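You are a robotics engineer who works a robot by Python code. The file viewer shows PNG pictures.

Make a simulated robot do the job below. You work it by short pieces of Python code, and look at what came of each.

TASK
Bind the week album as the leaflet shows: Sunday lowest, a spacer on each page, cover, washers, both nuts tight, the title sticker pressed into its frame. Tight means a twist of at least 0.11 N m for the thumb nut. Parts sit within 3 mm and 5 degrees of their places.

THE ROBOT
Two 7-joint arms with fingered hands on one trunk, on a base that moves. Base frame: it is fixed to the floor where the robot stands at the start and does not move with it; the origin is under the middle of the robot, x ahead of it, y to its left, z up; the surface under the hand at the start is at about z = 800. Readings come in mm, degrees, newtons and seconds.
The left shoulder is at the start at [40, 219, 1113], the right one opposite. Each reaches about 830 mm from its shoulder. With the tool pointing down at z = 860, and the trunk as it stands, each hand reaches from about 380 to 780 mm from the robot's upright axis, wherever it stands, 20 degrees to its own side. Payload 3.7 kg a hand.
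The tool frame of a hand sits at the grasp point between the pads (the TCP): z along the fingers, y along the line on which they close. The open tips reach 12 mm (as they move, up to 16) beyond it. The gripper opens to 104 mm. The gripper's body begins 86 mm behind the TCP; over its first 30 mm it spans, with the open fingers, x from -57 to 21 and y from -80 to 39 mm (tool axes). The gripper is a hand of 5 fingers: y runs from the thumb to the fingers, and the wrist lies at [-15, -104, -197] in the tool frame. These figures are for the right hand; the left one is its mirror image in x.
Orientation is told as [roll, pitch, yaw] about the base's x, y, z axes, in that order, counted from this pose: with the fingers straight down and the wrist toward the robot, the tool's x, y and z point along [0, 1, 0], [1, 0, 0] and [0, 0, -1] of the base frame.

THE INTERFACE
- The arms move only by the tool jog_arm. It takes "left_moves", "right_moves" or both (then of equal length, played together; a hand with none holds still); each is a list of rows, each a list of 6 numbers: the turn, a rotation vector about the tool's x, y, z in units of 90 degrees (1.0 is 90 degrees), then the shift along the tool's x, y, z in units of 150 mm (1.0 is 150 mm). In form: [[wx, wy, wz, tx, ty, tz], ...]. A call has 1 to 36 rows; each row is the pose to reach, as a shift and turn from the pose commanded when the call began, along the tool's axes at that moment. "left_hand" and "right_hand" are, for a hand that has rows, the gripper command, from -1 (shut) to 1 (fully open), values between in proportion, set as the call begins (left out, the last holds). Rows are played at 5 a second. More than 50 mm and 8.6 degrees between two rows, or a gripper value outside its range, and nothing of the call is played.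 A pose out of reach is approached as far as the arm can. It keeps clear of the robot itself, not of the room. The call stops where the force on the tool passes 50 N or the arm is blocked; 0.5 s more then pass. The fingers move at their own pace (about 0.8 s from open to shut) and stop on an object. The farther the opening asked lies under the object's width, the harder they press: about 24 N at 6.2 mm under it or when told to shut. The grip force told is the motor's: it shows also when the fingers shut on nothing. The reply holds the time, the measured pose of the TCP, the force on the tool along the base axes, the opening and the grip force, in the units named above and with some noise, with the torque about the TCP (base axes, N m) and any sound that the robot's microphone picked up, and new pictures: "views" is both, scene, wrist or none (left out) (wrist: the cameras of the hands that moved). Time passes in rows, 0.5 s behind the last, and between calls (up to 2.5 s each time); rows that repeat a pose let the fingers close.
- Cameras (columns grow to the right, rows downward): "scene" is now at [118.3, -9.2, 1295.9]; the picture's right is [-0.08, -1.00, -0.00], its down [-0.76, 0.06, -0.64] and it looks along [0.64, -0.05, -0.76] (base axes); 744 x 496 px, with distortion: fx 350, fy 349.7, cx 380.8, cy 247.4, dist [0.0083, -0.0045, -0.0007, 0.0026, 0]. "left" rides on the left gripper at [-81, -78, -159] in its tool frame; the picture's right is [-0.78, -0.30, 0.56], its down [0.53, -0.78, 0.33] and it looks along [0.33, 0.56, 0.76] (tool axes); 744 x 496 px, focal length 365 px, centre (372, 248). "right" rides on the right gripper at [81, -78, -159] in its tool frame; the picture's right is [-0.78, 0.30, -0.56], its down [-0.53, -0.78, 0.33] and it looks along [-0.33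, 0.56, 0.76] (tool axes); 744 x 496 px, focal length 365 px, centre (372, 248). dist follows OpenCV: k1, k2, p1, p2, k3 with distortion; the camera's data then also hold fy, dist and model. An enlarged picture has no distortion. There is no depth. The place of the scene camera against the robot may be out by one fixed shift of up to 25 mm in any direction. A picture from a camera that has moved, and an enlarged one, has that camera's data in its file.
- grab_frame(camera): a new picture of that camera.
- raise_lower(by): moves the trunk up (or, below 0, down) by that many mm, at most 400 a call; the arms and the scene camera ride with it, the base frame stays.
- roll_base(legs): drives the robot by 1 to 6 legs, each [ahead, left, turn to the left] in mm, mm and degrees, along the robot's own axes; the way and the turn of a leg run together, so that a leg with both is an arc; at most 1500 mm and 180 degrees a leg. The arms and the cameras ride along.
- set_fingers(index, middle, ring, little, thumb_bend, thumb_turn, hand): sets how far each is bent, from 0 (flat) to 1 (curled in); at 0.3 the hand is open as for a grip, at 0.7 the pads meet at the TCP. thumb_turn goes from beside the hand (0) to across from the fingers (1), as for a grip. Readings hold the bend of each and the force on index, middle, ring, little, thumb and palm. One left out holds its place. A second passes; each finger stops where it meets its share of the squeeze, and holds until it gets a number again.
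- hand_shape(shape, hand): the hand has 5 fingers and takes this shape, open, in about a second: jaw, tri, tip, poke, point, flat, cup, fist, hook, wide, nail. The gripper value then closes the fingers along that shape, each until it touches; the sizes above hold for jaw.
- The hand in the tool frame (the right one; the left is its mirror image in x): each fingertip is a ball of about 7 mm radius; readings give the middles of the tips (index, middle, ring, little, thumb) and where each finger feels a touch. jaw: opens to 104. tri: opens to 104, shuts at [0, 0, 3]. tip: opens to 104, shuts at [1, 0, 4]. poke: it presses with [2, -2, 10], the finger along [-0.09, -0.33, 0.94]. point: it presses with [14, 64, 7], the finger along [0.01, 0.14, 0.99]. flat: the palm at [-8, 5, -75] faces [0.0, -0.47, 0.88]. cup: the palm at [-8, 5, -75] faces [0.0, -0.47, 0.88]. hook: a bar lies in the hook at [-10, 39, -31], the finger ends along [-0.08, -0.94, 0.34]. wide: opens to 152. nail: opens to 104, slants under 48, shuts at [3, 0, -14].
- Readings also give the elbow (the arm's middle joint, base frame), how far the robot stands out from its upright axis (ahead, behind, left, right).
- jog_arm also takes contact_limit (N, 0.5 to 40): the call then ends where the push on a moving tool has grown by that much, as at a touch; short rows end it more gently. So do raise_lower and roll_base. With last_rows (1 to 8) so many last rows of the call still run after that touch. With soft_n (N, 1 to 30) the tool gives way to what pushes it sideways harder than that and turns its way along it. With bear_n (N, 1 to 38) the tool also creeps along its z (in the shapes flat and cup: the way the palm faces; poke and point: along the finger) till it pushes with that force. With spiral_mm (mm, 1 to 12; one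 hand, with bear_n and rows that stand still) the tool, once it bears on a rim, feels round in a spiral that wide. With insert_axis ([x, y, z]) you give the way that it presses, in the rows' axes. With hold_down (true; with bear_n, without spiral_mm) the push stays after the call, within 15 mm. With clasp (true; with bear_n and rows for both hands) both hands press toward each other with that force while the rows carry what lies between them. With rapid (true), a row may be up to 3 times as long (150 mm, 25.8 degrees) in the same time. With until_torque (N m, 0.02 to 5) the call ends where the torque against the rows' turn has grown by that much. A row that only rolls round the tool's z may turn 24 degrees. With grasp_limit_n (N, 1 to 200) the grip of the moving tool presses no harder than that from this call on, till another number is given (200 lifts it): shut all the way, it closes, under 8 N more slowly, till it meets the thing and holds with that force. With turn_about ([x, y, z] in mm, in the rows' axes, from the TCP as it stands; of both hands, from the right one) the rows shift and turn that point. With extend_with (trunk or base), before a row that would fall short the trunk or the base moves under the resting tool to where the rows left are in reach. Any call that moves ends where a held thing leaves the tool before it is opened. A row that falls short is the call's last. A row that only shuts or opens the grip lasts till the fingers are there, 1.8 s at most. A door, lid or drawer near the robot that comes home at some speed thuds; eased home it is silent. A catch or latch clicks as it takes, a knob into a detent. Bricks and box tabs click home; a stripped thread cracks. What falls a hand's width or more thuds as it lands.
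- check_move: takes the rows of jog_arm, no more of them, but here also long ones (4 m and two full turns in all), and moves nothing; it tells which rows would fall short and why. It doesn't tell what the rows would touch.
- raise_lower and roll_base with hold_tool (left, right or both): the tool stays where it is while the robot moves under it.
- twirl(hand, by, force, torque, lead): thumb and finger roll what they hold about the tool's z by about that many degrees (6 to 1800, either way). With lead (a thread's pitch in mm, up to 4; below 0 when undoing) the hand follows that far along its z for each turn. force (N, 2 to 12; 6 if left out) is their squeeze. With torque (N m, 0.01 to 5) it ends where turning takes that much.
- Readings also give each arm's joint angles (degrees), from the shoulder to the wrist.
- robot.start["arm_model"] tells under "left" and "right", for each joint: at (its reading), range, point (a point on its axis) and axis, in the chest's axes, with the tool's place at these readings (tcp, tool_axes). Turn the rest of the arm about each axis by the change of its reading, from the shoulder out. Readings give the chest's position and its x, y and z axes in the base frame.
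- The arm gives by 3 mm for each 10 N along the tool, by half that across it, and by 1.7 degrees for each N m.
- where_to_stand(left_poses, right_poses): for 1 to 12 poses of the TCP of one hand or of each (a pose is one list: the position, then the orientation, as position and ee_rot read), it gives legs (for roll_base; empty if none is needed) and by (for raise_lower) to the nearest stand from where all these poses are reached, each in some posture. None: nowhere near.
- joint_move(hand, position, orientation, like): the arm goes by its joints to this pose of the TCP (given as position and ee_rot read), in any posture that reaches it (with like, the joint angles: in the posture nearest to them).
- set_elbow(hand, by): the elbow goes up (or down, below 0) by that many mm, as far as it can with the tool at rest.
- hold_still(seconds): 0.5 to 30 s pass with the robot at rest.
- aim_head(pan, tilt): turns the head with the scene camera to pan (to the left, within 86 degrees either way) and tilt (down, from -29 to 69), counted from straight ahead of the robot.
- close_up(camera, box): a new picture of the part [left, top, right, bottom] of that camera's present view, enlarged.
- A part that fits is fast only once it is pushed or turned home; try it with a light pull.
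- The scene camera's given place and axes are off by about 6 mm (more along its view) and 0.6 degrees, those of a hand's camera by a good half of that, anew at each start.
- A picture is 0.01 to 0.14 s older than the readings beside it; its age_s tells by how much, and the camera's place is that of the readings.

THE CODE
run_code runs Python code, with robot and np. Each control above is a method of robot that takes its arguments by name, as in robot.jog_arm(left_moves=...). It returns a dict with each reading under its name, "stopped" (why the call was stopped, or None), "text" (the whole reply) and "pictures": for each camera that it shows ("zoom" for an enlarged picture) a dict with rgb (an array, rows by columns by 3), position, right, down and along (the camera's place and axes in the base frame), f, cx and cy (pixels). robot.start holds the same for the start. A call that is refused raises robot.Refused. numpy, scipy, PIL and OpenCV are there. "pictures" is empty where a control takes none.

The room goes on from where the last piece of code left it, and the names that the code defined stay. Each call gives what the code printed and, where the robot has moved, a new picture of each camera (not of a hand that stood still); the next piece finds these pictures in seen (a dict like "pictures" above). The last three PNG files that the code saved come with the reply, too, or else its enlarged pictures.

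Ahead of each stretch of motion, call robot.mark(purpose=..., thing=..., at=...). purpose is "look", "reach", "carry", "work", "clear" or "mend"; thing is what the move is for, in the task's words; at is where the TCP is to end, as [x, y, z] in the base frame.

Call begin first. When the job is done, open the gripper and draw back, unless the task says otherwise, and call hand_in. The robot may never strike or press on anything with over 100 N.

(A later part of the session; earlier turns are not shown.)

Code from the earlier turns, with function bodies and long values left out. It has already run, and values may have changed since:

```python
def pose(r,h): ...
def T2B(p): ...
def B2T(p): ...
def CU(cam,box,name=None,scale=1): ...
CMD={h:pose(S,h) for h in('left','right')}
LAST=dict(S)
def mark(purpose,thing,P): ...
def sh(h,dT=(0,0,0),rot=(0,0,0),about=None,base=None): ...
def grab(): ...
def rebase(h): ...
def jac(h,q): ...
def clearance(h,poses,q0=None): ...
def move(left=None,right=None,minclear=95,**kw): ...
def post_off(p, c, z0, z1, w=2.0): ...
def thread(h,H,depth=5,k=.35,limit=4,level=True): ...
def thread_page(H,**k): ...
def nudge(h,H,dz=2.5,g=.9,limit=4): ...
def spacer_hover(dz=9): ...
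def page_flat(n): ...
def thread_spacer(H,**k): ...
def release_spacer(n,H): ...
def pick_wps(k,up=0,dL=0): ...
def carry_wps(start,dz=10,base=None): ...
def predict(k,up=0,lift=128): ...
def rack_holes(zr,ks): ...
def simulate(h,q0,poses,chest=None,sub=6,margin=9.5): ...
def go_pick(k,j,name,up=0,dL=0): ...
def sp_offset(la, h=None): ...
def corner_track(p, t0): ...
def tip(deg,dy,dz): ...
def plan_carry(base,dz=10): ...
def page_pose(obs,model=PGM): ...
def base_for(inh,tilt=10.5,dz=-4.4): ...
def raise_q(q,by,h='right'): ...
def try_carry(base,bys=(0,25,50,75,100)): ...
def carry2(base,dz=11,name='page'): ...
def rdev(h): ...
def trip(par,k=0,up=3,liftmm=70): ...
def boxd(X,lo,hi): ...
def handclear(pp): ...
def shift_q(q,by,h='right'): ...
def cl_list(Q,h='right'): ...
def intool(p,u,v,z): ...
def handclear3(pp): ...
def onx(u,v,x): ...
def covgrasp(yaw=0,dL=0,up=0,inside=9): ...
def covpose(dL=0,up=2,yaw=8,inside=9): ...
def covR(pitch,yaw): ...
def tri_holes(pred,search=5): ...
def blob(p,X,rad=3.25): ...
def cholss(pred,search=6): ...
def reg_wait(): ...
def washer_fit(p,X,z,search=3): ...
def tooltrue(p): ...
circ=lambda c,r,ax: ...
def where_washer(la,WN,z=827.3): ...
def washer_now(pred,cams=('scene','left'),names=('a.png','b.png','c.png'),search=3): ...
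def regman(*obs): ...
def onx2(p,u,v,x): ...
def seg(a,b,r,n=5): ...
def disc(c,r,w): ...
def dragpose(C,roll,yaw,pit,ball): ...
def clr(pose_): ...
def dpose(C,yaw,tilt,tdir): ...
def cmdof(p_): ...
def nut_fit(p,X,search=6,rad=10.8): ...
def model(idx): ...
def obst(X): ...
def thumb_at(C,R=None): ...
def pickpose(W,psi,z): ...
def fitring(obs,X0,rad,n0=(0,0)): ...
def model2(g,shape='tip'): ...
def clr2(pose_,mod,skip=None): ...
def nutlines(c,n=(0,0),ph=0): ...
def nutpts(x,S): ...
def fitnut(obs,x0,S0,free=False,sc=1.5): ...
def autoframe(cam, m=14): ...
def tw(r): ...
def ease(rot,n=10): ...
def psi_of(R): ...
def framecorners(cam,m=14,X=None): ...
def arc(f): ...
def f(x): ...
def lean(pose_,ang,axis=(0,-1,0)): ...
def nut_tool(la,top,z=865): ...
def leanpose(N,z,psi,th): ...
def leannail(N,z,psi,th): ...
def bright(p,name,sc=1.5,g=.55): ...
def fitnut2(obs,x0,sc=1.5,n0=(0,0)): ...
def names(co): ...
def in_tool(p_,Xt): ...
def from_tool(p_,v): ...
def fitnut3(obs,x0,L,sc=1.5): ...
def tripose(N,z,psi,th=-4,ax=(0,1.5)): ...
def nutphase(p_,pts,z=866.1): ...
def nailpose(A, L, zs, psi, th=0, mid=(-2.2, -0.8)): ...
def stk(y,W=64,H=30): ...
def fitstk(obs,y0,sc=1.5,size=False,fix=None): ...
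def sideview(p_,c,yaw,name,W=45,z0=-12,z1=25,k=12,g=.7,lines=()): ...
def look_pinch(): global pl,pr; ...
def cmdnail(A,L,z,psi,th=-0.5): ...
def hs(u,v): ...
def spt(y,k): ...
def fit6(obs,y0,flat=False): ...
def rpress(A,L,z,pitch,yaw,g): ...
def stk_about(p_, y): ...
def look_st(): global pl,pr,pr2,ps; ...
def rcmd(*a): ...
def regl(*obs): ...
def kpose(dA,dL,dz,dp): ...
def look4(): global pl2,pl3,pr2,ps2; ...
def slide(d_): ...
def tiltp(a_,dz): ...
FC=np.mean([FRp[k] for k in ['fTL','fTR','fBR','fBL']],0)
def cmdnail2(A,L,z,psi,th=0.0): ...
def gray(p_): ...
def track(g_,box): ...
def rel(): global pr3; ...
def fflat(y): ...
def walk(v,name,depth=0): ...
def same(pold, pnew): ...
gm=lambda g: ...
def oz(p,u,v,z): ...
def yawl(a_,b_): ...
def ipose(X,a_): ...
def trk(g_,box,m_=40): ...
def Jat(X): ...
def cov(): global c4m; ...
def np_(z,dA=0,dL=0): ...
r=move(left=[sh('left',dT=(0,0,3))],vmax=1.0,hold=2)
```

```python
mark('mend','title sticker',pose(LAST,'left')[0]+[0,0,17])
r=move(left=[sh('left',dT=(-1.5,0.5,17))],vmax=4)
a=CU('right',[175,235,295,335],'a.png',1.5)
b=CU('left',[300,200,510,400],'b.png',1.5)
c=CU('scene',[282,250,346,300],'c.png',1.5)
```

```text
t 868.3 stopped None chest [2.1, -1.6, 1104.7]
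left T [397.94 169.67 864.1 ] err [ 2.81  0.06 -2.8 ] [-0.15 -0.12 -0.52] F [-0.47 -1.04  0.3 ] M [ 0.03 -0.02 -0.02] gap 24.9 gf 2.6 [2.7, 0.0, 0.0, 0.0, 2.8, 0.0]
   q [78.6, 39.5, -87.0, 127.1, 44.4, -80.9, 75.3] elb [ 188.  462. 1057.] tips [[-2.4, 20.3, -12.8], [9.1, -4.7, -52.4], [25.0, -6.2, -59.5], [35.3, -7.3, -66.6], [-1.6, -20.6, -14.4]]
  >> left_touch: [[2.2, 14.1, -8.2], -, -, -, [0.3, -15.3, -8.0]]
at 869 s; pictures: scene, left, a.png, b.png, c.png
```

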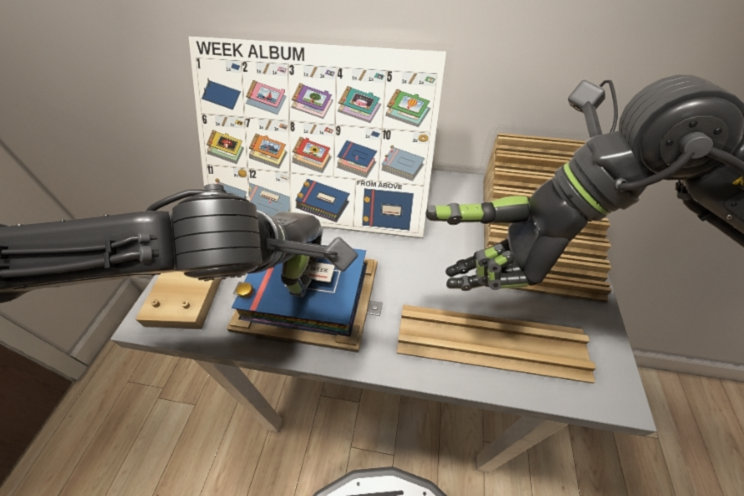

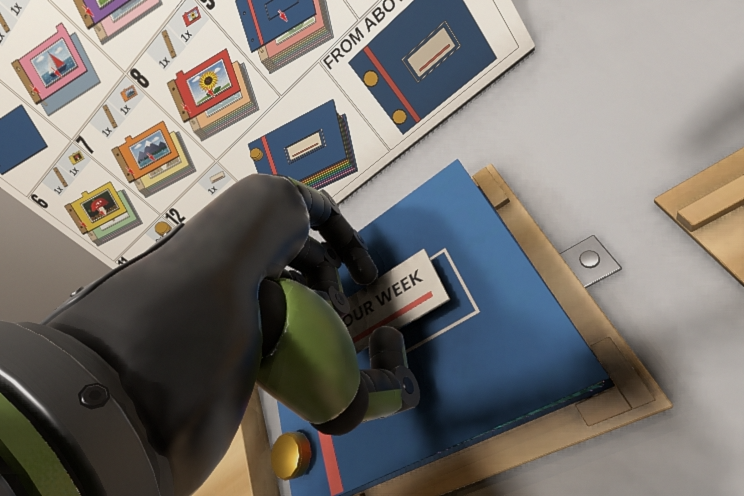

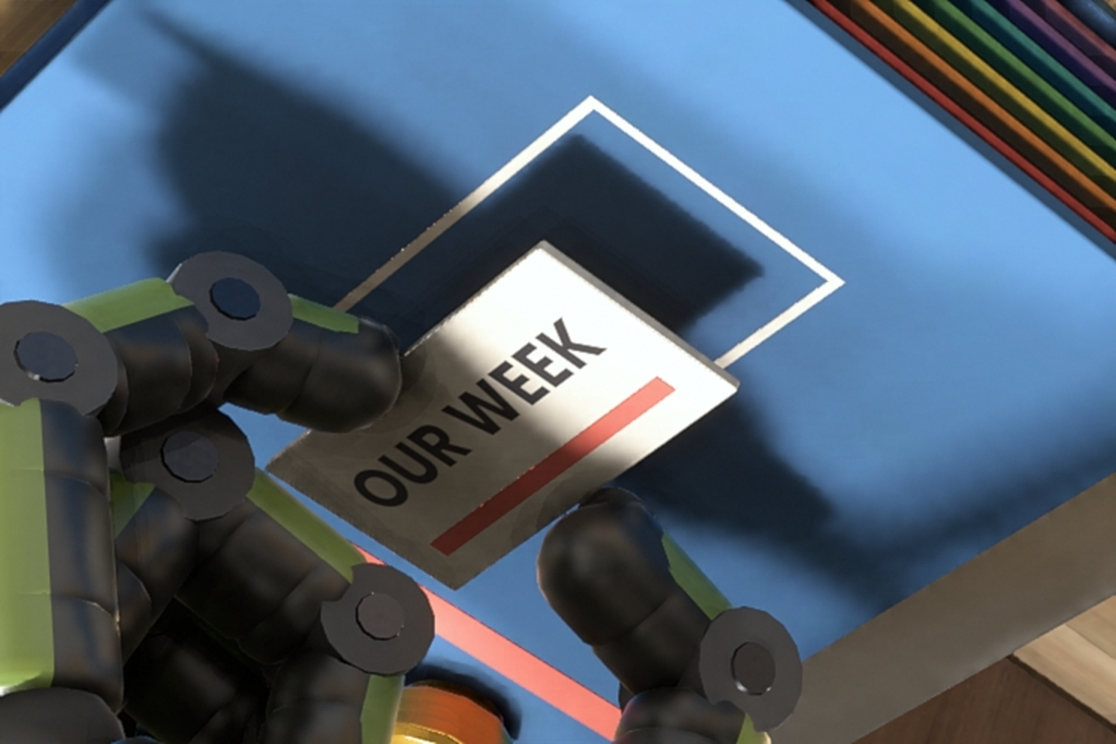

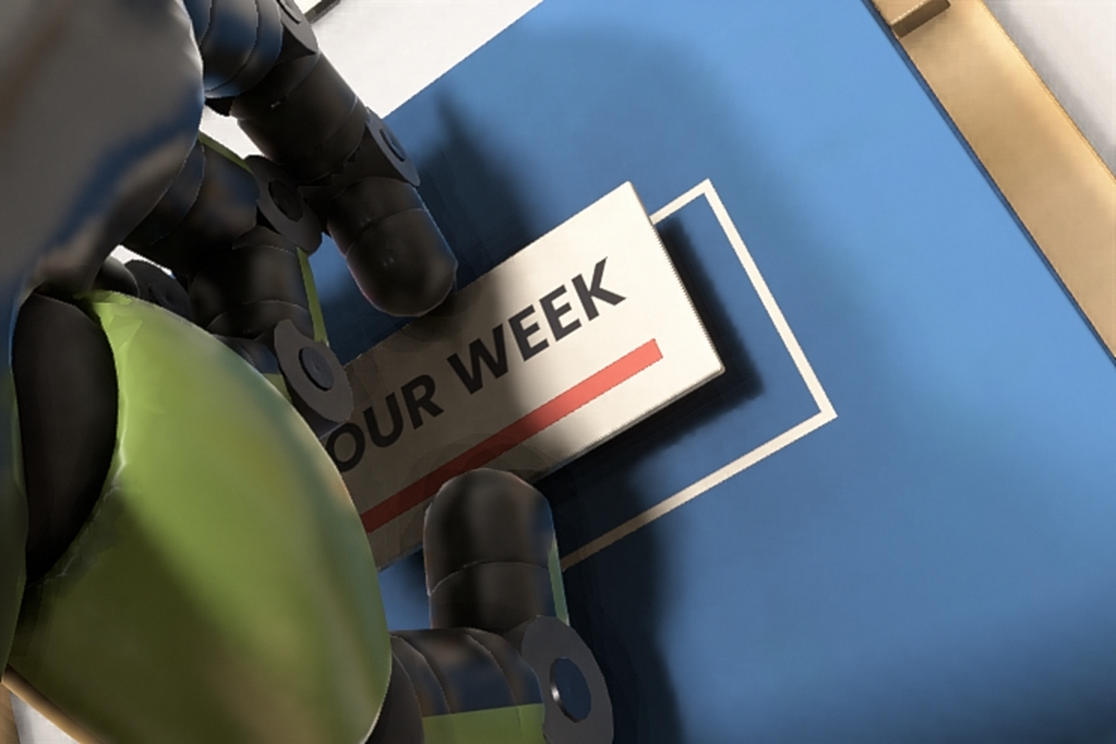

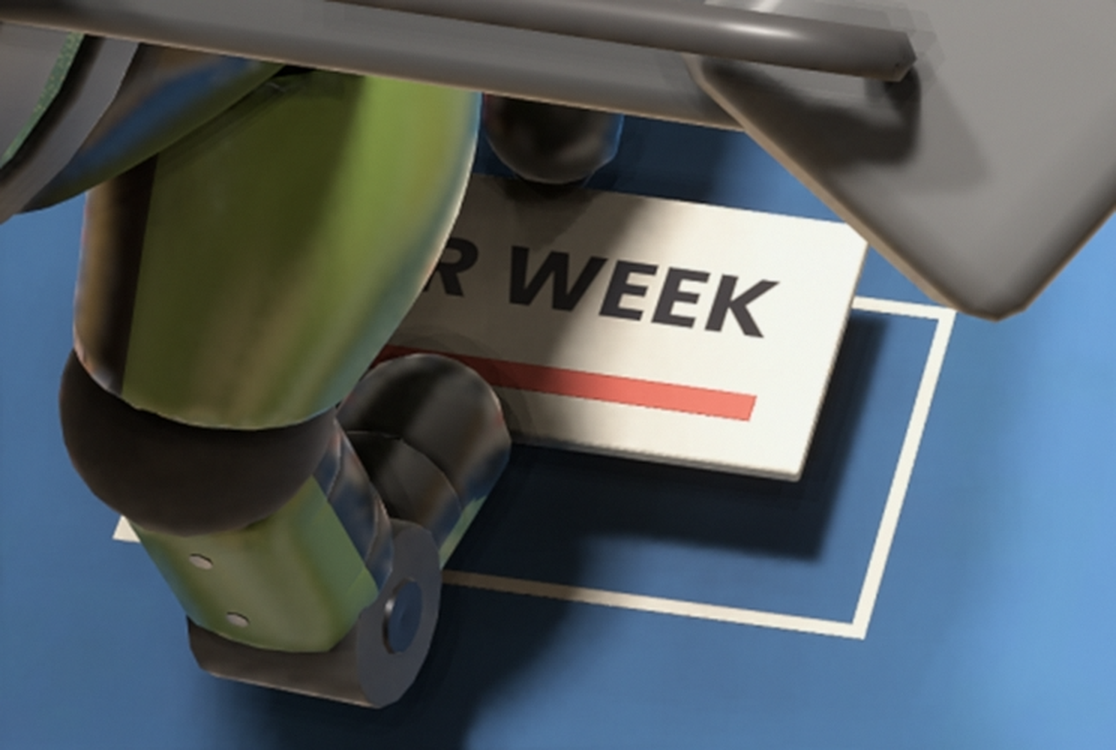

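```python
regl((a,'fTR',591,95),(a,'fBR',846,282),(a,'fTL-fTR',335,303),(a,'fBL-fBR',724,370))
regl((b,'fTR',709,178),(b,'fBR',838,416),(b,'fBL-fBR',565,571),(b,'fTL-fTR',650,215))
regl((c,'fTR',956,310),(c,'fBR',864,639),(c,'fBL',112,539))
y=fit6([(a,'FL',266,468),(a,'FR',539,246),(a,'NR',738,390),(a,'NL',456,591),(a,'rTL',430,543),(a,'rBL',448,556),(a,'rTR',657,376),(a,'rBR',676,390),
(b,'FR',629,180),(b,'NR',724,369),(b,'rTR',654,338),(b,'rBR',663,357),(c,'NR',800,473),(c,'rTR',757,396),(c,'rBR',751,422)],np.array([*FC[:2],873,0,0,0]))
ytool=in_tool(b,y[:3]);print(ytool)
```

```text
right [-0.04  1.91  1.95 -0.16 -0.02  0.22] [ 0.2 -0.2  0.1  0.7 -0.2  0.9]
left [0.86 1.16 0.99 0.08 0.04 0.34] [-0.3 -0.1  0.5  0.5  0.8 -0.4]
scene [-0.77  1.22 -0.12  0.05  0.12  0.4 ] [ 0.1 -0.4 -0.3  0.7  0.2 -0.2]
sticker A,L,z,yaw,rollA,pitchL [396.36 167.72 873.82   0.15   0.7    1.4 ] rms 0.16 off [-0.14 -0.48 20.22]
[ -4.34   0.36 -10.7 ]
at 869 s; pictures: none, as the robot has not moved
```

```python
mark('mend','title sticker',pose(LAST,'left')[0]+[0,0,-18])
r=move(left=[sh('left',dT=(-0.4,0.1,-16.5))],vmax=5)
a=CU('right',[185,230,305,325],'a.png',1.5)
b=CU('left',[300,200,510,400],'b.png',1.5)
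c=CU('scene',[282,258,346,300],'c.png',1.5)
```

```text
t 870.8 stopped None chest [2.1, -1.6, 1104.7]
left T [396.42 171.26 849.8 ] err [ 1.69  1.55 -0.6 ] [-0.15 -0.22 -0.52] F [ 0.24 -0.15  0.5 ] M [-0.03  0.02  0.03] gap 24.9 gf 3.2 [2.7, 0.0, 0.1, 0.0, 2.9, 0.0]
   q [76.5, 39.6, -88.1, 126.8, 41.6, -79.8, 75.7] elb [ 187.  463. 1048.] tips [[-2.4, 20.3, -12.8], [9.1, -4.7, -52.4], [25.0, -6.2, -59.5], [35.3, -7.3, -66.6], [-1.6, -20.6, -14.4]]
  >> left_touch: [[2.0, 14.8, -7.5], -, -, -, [0.3, -15.3, -7.7]]
at 872 s; pictures: scene, left, a.png, b.png, c.png
```

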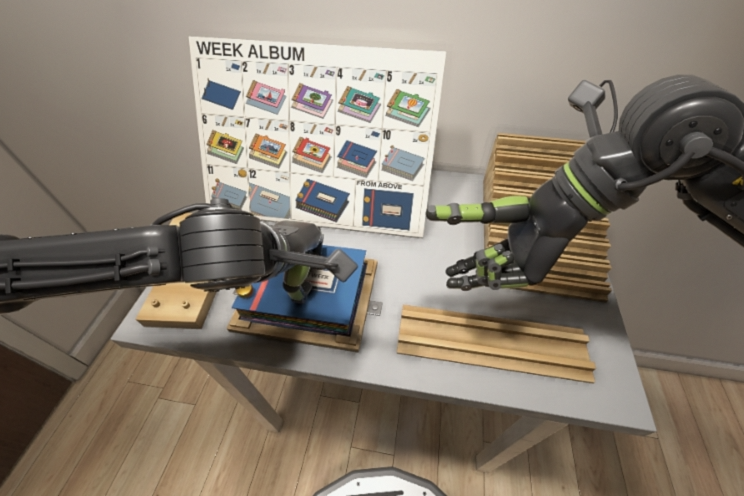

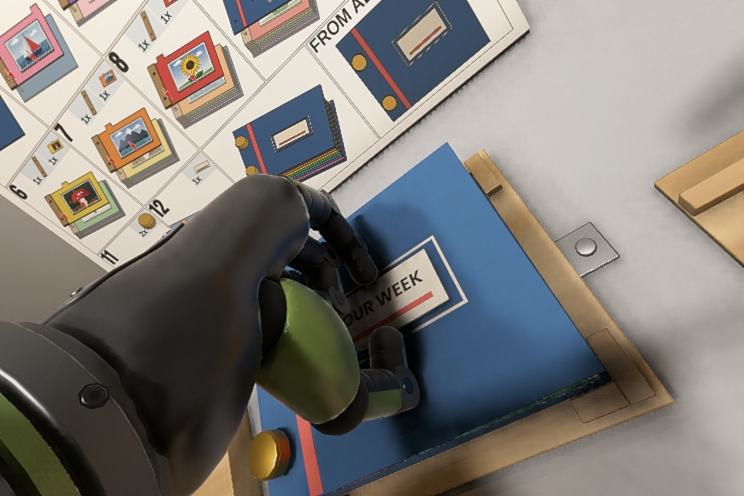

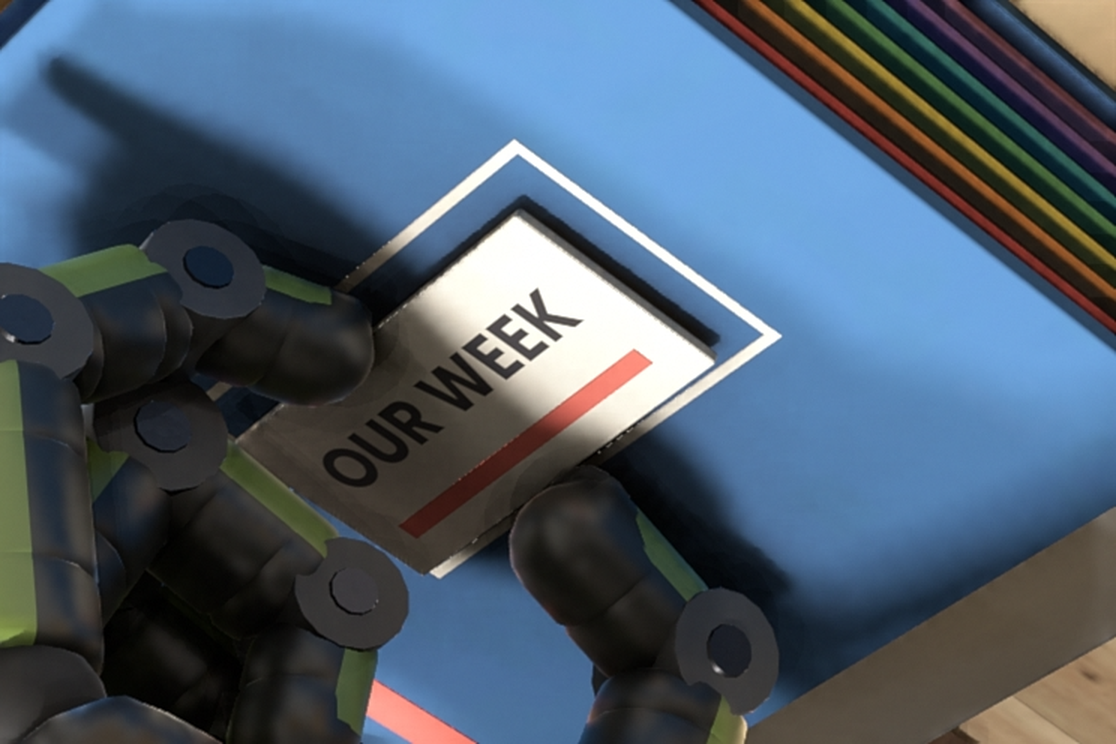

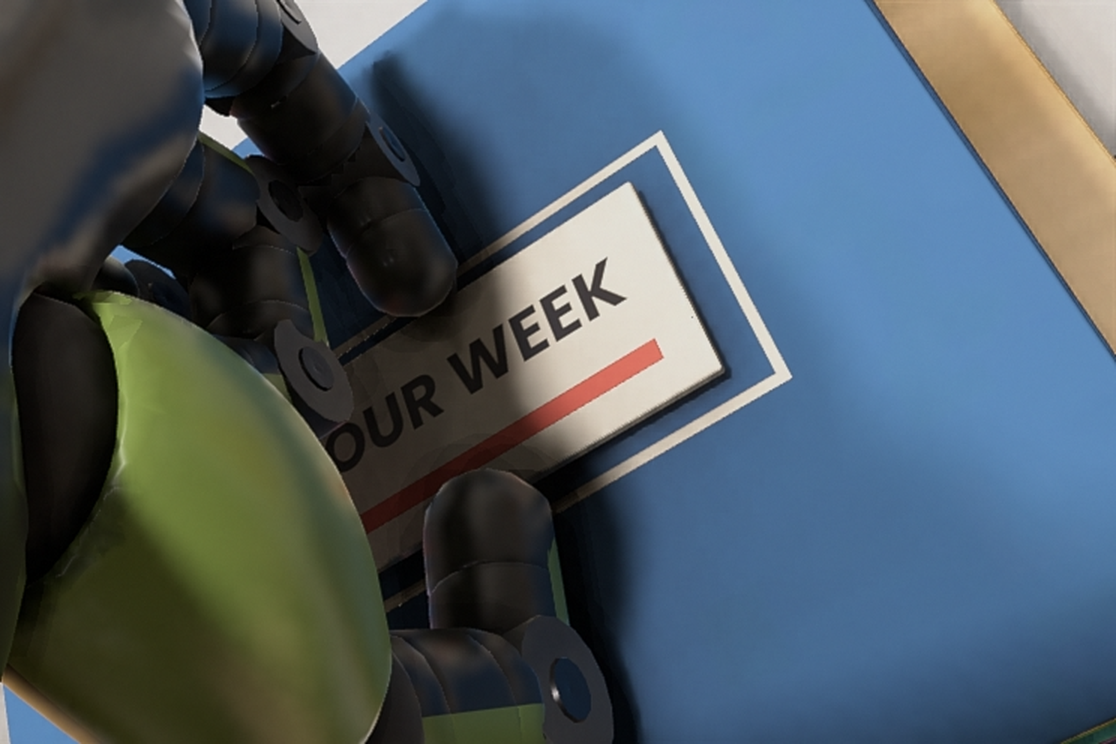

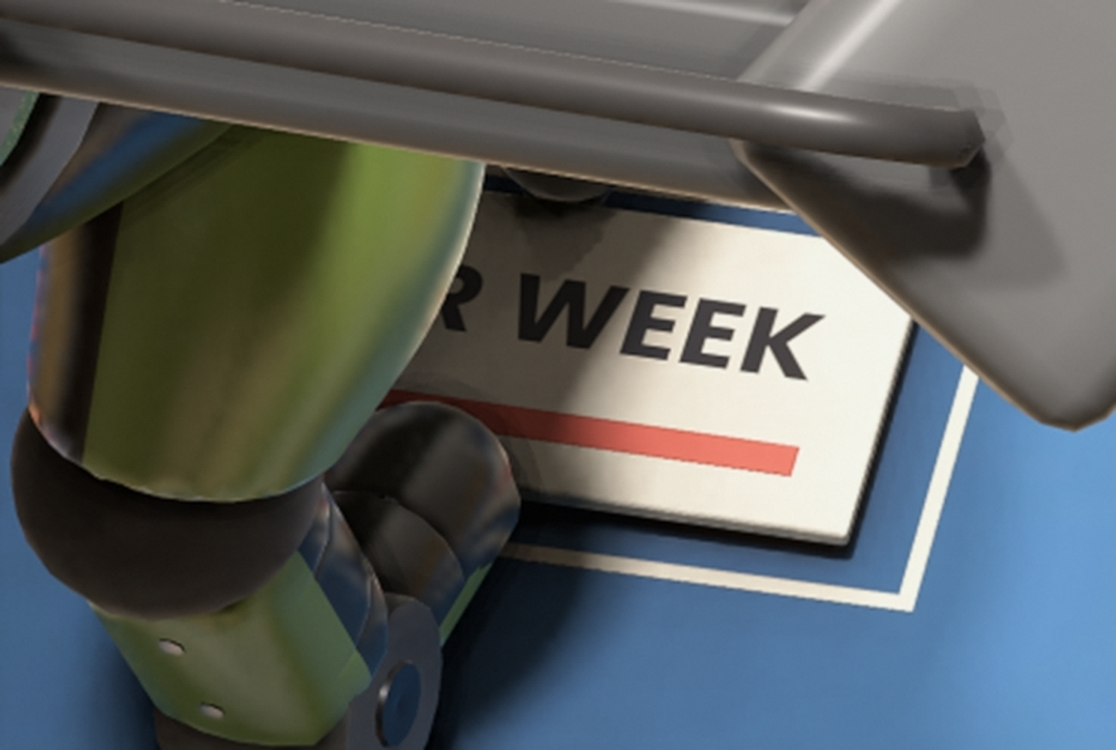

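```python
regl((a,'fTR',515,139),(a,'fBR',782,335),(a,'fBL',440,579),(a,'fTL-fTR',345,277))
regl((b,'fTR',661,129),(b,'fBR',793,377),(b,'fBL-fBR',580,497),(b,'fTL-fTR',500,237))
regl((c,'fBR',913,611),(c,'fTR-fBR',978,380),(c,'fBL-fBR',560,565))
y=fit6([(a,'FL',237,440),(a,'FR',517,213),(a,'NR',715,360),(a,'NL',424,573),(a,'rTL',399,524),(a,'rBL',417,538),(a,'rTR',634,349),(a,'rBR',653,363),
(b,'FR',629,180),(b,'NR',724,369),(b,'rTR',654,338),(b,'rBR',663,357),(c,'NR',848,539),(c,'rTR',799,447),(c,'rBR',791,477)],np.array([*FC[:2],858,0,0,0]))
print(in_tool(b,y[:3]))
```

```text
right [ 1.09  2.63  0.77 -0.08 -0.12  0.38] [-0.2 -0.3  0.3  0.4 -0.5 -0.6 -0.6]
left [ 1.13  0.84 -1.33  0.01  0.13  0.09] [ 0.5 -0.  -0.5 -0.1 -0.5  0.3]
scene [-0.12  0.54 -0.09 -0.04  0.05  0.4 ] [-0.1  0.6 -0.   0.6]
sticker A,L,z,yaw,rollA,pitchL [395.28 168.47 857.8   -0.26   0.72   1.9 ] rms 0.26 off [-1.23  0.27  4.2 ]
[-3.92  1.37 -9.57]
at 872 s; pictures: none, as the robot has not moved
```

```python
mark('mend','title sticker',pose(LAST,'left')[0]+T2B((1.2,0,-3)))
w_=sh('left',dT=(0.8,-0.1,-1.2))
r=move(left=[w_]*5,raw=True,bear_n=2)
a=CU('right',[185,230,305,325],'a.png',1.5)
b=CU('left',[300,200,510,400],'b.png',1.5)
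c=CU('scene',[282,258,346,300],'c.png',1.5)
```

```text
t 873.3 stopped None chest [1.9, -1.7, 1104.7]
left T [397.14 170.41 845.2 ] err [0. 0. 0.] [0. 0. 0.] F [ 0.34 -0.54  2.9 ] M [ 0.   -0.05  0.03] gap 25.2 gf 3.4 [5.2, 0.0, 0.1, 0.1, 4.0, 0.1]
   q [76.1, 39.5, -88.3, 126.4, 41.0, -79.5, 75.7] elb [ 186.  463. 1042.] tips [[-3.3, 20.3, -13.9], [9.1, -4.7, -52.4], [25.0, -6.2, -59.5], [35.3, -7.3, -66.6], [-1.6, -20.6, -14.4]]
  >> left_touch: [[-0.7, 15.5, -7.6], -, -, -, [1.3, -14.4, -8.4]]
STOP: None
at 874 s; pictures: scene, left, a.png, b.png, c.png
```

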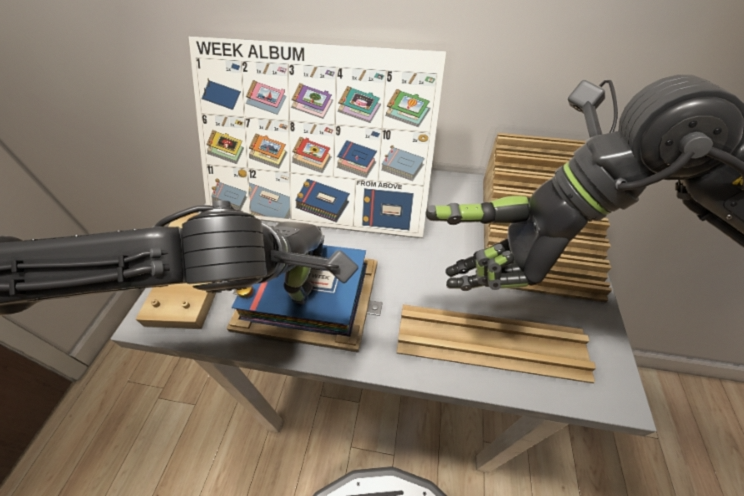

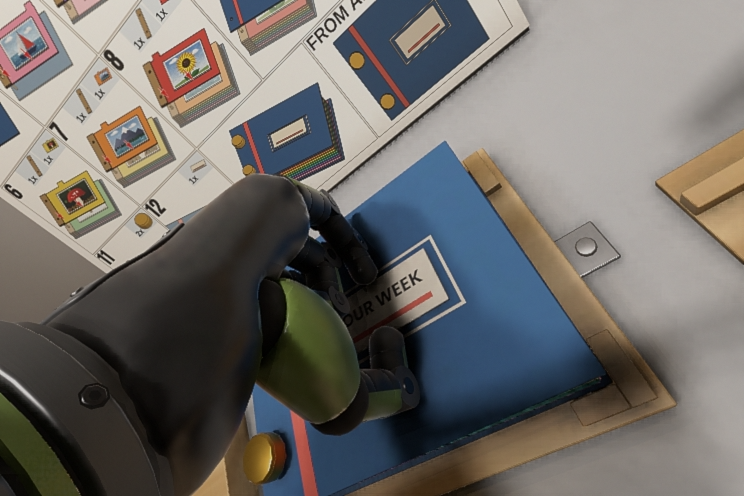

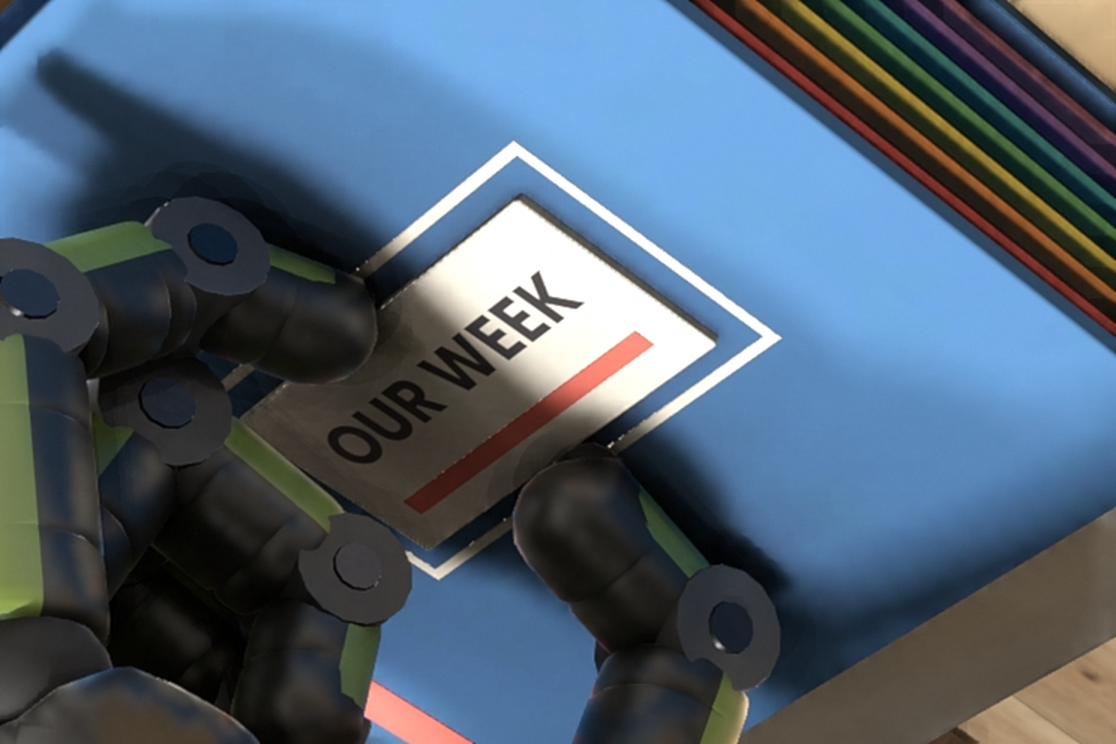

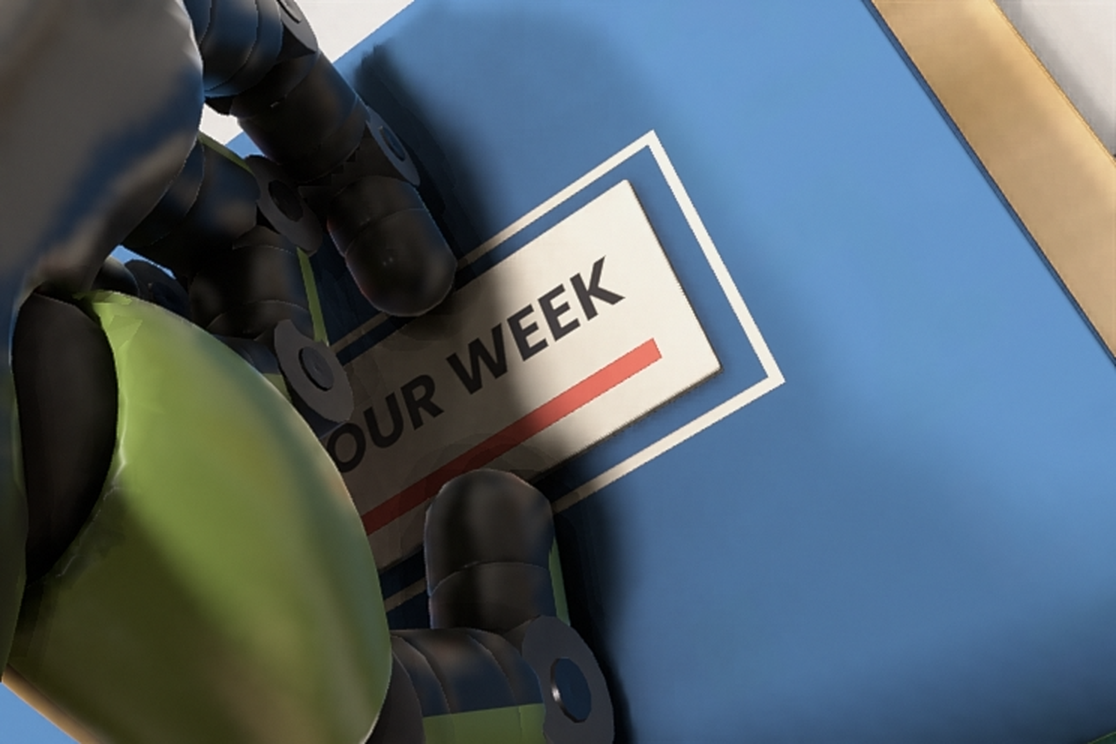

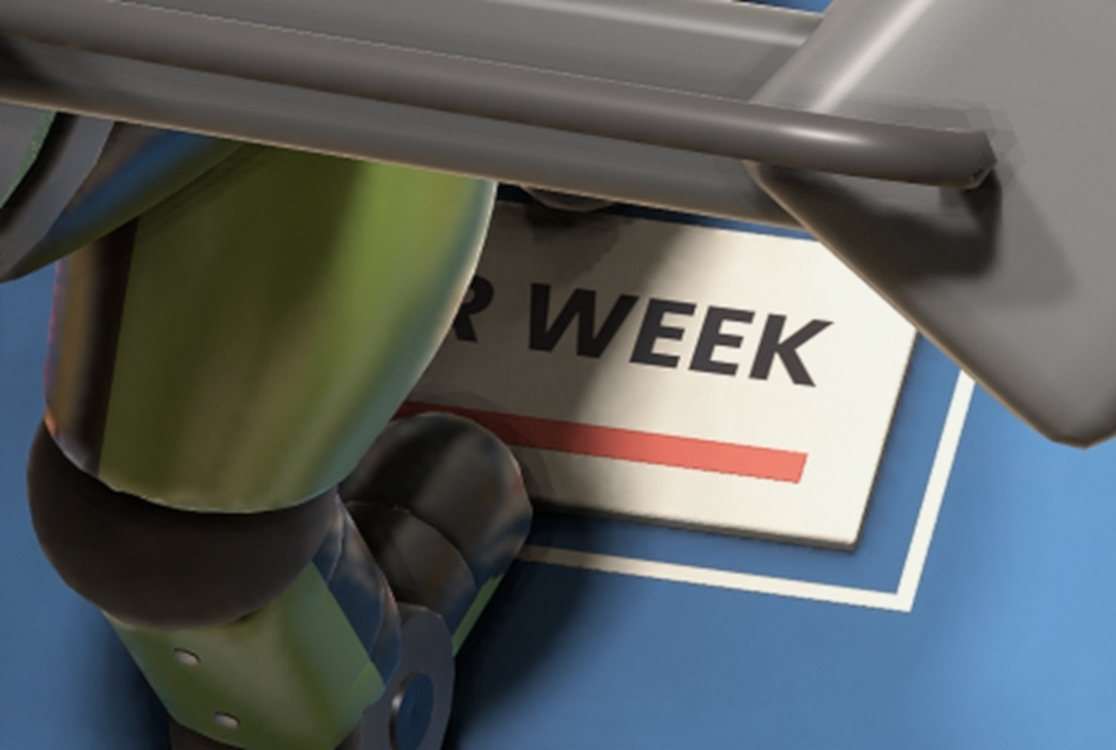

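```python
mark('clear','title sticker',pose(LAST,'left')[0]+[0,0,9])
r=move(left=[CMD['left']]*3,raw=True,lg=33,bear_n=1.5,quiet=True)
print(r['left_finger_gap'],r['left_finger forces'])
r=move(left=[sh('left',dT=(0,0,11))],vmax=5,quiet=True);print(r['stopped'],B2T(pose(r,'left')[0]),r['left_finger forces'])
a=CU('right',[185,230,305,325],'a.png',1.5)
b=CU('left',[300,200,510,400],'b.png',1.5)
```

```text
STOP: None
33.6 [0.7, 0.1, 0.0, 0.1, 0.3, 0.0]
None [398.25 170.06 857.2 ] [0.1, 0.1, 0.1, 0.0, 0.0, 0.1]
at 877 s; pictures: scene, left, a.png, b.png
```

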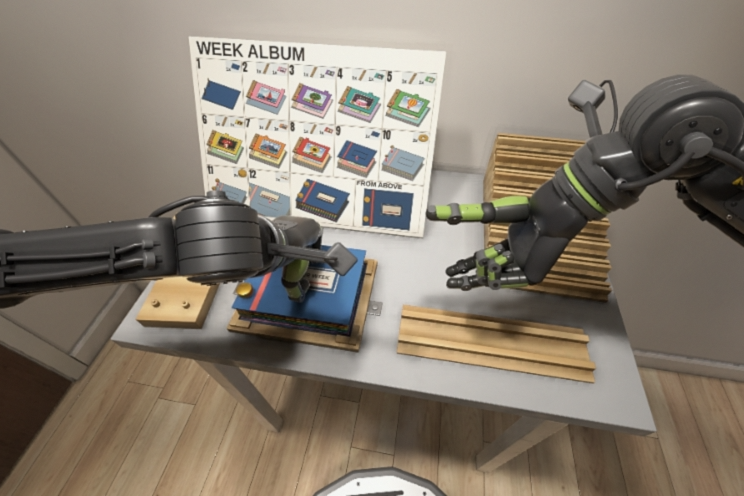

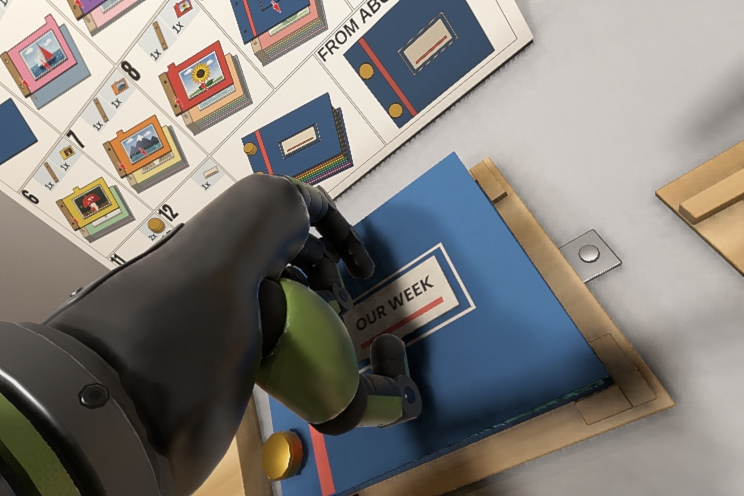

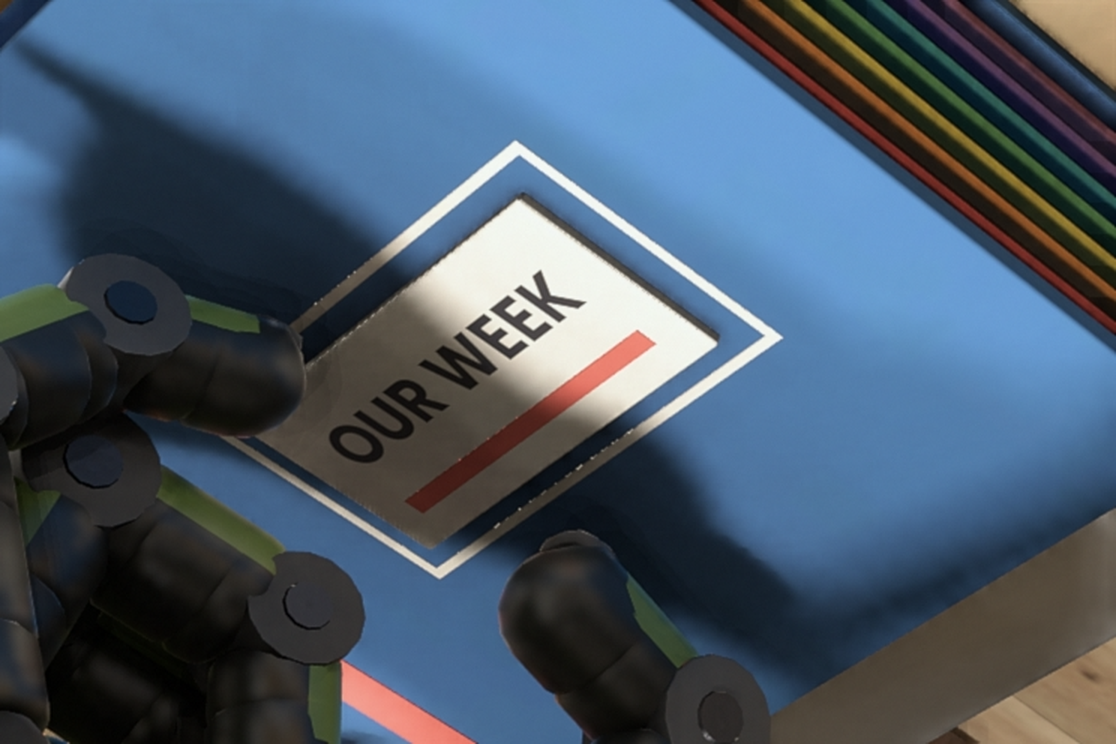

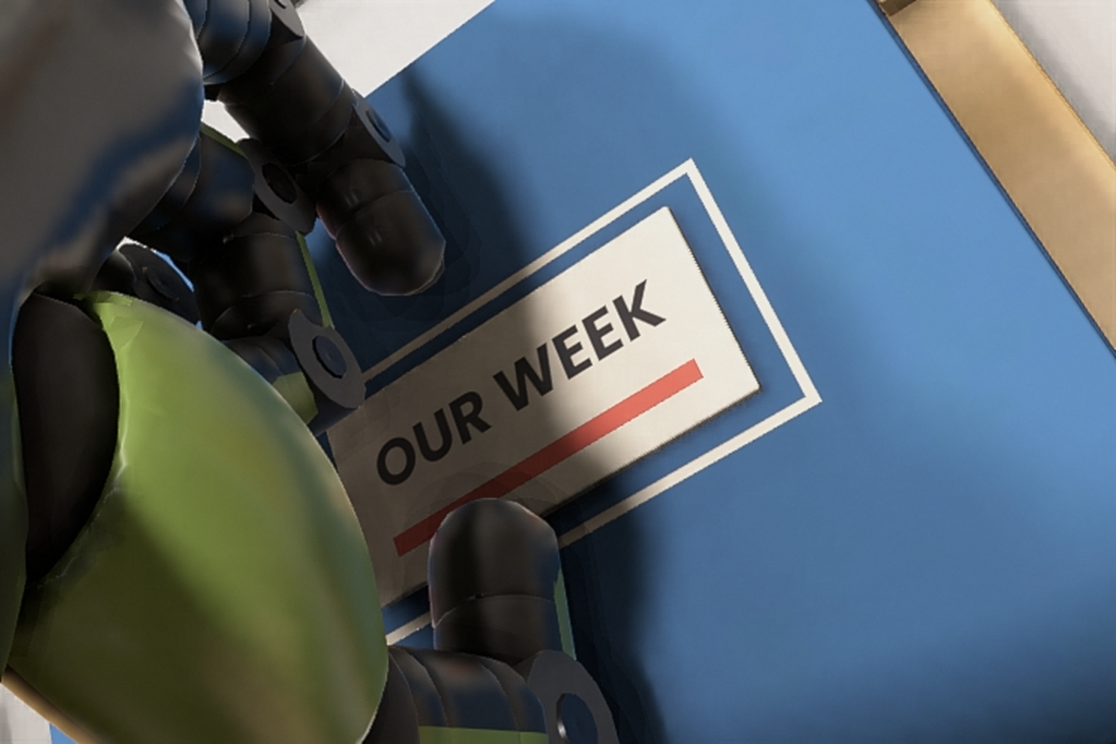

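```python
regl((a,'fTR',517,139),(a,'fBR',784,337),(a,'fBL',440,580),(a,'fTL-fTR',310,310))
regl((b,'fTR',692,157),(b,'fBR',823,401),(b,'fBL-fBR',570,543),(b,'fTL-fTR',380,365))
y=fit6([(a,'FR',520,199),(a,'NR',718,341),(a,'NL',431,549),(a,'rTL',405,502),(a,'rBL',423,515),(a,'rTR',637,329),(a,'rBR',656,343),
(b,'FR',666,205),(b,'NR',760,388),(b,'rTR',695,358),(b,'rBR',704,376),(b,'rTL',392,538),(b,'rBL',400,558)],np.array([*FC[:2],855.3,0,0,0]),flat=True)
yt=in_tool(b,y[:3]);print(yt)
mark('work','title sticker',T2B((*FC[:2],848)))
w0=sh('left',dT=(yt[1]*0.8,yt[0]+2.0,-2));w1=sh('left',dT=(yt[1]*0.8,yt[0]+2.0,-6.5))
r=move(left=[sh('left',dT=(0,0,-0.3)),w0,w0,w0,w1],raw=True,lg=6,grasp_limit_n=5,quiet=True);print(r['stopped'],B2T(pose(r,'left')[0]),r['left_finger forces'],r['left_finger_gap'])
r=move(left=[CMD['left']]*4,raw=True,bear_n=3,quiet=True);print(B2T(pose(r,'left')[0]),B2T(r['left_force']),r['left_finger forces'])
a=CU('right',[185,230,305,325],'a.png',1.5)
r=move(left=[CMD['left']]*18,raw=True,bear_n=20)
print(r['text'])
b=CU('right',[185,230,305,325],'b.png',1.5)
c=CU('scene',[215,230,395,360],'c.png',1.5)
```

```text
right [ 0.45  2.88  0.6   0.03 -0.06  0.3 ] [ 0.1  0.4  0.2  0.1 -0.1 -0.3  0.4]
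left [ 0.25  0.93 -0.32  0.02 -0.13  0.32] [ 0.2  0.7  0.1 -0.3 -0.3  0.8]
sticker A,L,z,yaw,rollA,pitchL [396.34 168.13 855.36  -0.22] rms 0.18 off [-0.17 -0.07  1.76]
[-4.28  1.06  1.99]
None [398.49 168.26 852.7 ] [0.0, 0.0, 0.1, 0.0, 0.1, 0.1] 5.9
STOP: None
[398.39 168.65 848.4 ] [ 0.8  -0.73  2.  ] [1.7, 0.1, 0.0, 0.0, 0.6, 0.0]
t 885.4 stopped None chest [-0.2, -1.1, 1106.5]
left T [400.06 168.13 842.9 ] err [0. 0. 0.] [0. 0. 0.] F [ 2.07  1.64 20.9 ] M [-0.13 -0.03  0.03] gap 7.3 gf 4.7 [12.8, 0.1, 0.0, 0.0, 8.6, 0.0]
   q [74.9, 39.2, -87.9, 126.0, 39.4, -79.2, 75.8] elb [ 188.  465. 1039.] tips [[-3.4, 7.2, -18.0], [8.5, -3.1, -57.6], [25.0, -5.9, -63.5], [38.1, -5.8, -69.8], [-3.0, -6.9, -19.0]]
  >> left_touch: [[-6.9, 9.4, -11.1], -, -, -, [0.6, -7.3, -10.7]]
STOP: None
clock: 885.4
left_position: [428.5, 68.6, 842.9]
left_ee_rot: [-0.6, -1.4, -14.3]
left_force: [2.4, 1.1, 20.9]
left_mean force: [0.92, 1.3, 18.14]
left_moment: [-0.13, 0.0, 0.03]
left_finger_gap: 7.3
left_gripper_force: 4.7
left_shape: nail
left_bend: [0.77, 1.0, 1.0, 1.0, 1.0, 1.0]
left_finger forces: [12.8, 0.1, 0.0, 0.0, 8.6, 0.0]
left_fingertips: [[-3.4, 7.2, -18.0], [8.5, -3.1, -57.6], [25.0, -5.9, -63.5], [38.1, -5.8, -69.8], [-3.0, -6.9, -19.0]]
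left_touch: [[-6.9, 9.4, -11.1], -, -, -, [0.6, -7.3, -10.7]]
left_joint angles: [74.9, 39.2, -87.9, 126.0, 39.4, -79.2, 75.8]
left_elbow: [292.6, 406.9, 1039.0]
right_position: [369.2, -105.7, 974.3]
right_ee_rot: [-1.9, 71.3, -95.9]
right_force: [-0.5, -0.3, 0.1]
right_mean force: [0.06, -0.1, -0.01]
right_moment: [-0.01, -0.02, -0.01]
right_finger_gap: 97.5
right_gripper_force: 0.0
right_shape: tri
right_bend: [0.31, 0.3, 0.95, 0.96, 0.14, 0.97]
right_finger forces: [0.0, 0.0, 0.0, 0.1, 0.1, 0.1]
right_fingertips: [[8.5, 59.2, 3.4], [-9.0, 58.5, 4.3], [-24.7, -6.3, -54.9], [-35.7, -7.8, -61.8], [1.0, -60.4, 1.3]]
right_joint angles: [56.3, 58.0, -42.7, 127.1, -79.5, 82.9, -22.3]
right_elbow: [198.4, -480.2, 1016.7]
left joints allow a turn about the tool's z of: [230.0, -100.0]
trunk travel left (down, up): [-346.0, 125.0]
robot x, y, heading: [2.8, -2.2, -0.0]
stands out: [479.0, 379.0, 466.0, 558.0]
chest position: [-0.2, -1.1, 1106.5]
chest axes: [[1.0, 0.0, 0.0002], [0.0, 1.0, 0.0006], [-0.0002, -0.0006, 1.0]]
head pan, tilt: [-4.4, 49.8]
stops so far: 1
at 886 s; pictures: scene, left, a.png, b.png, c.png
```

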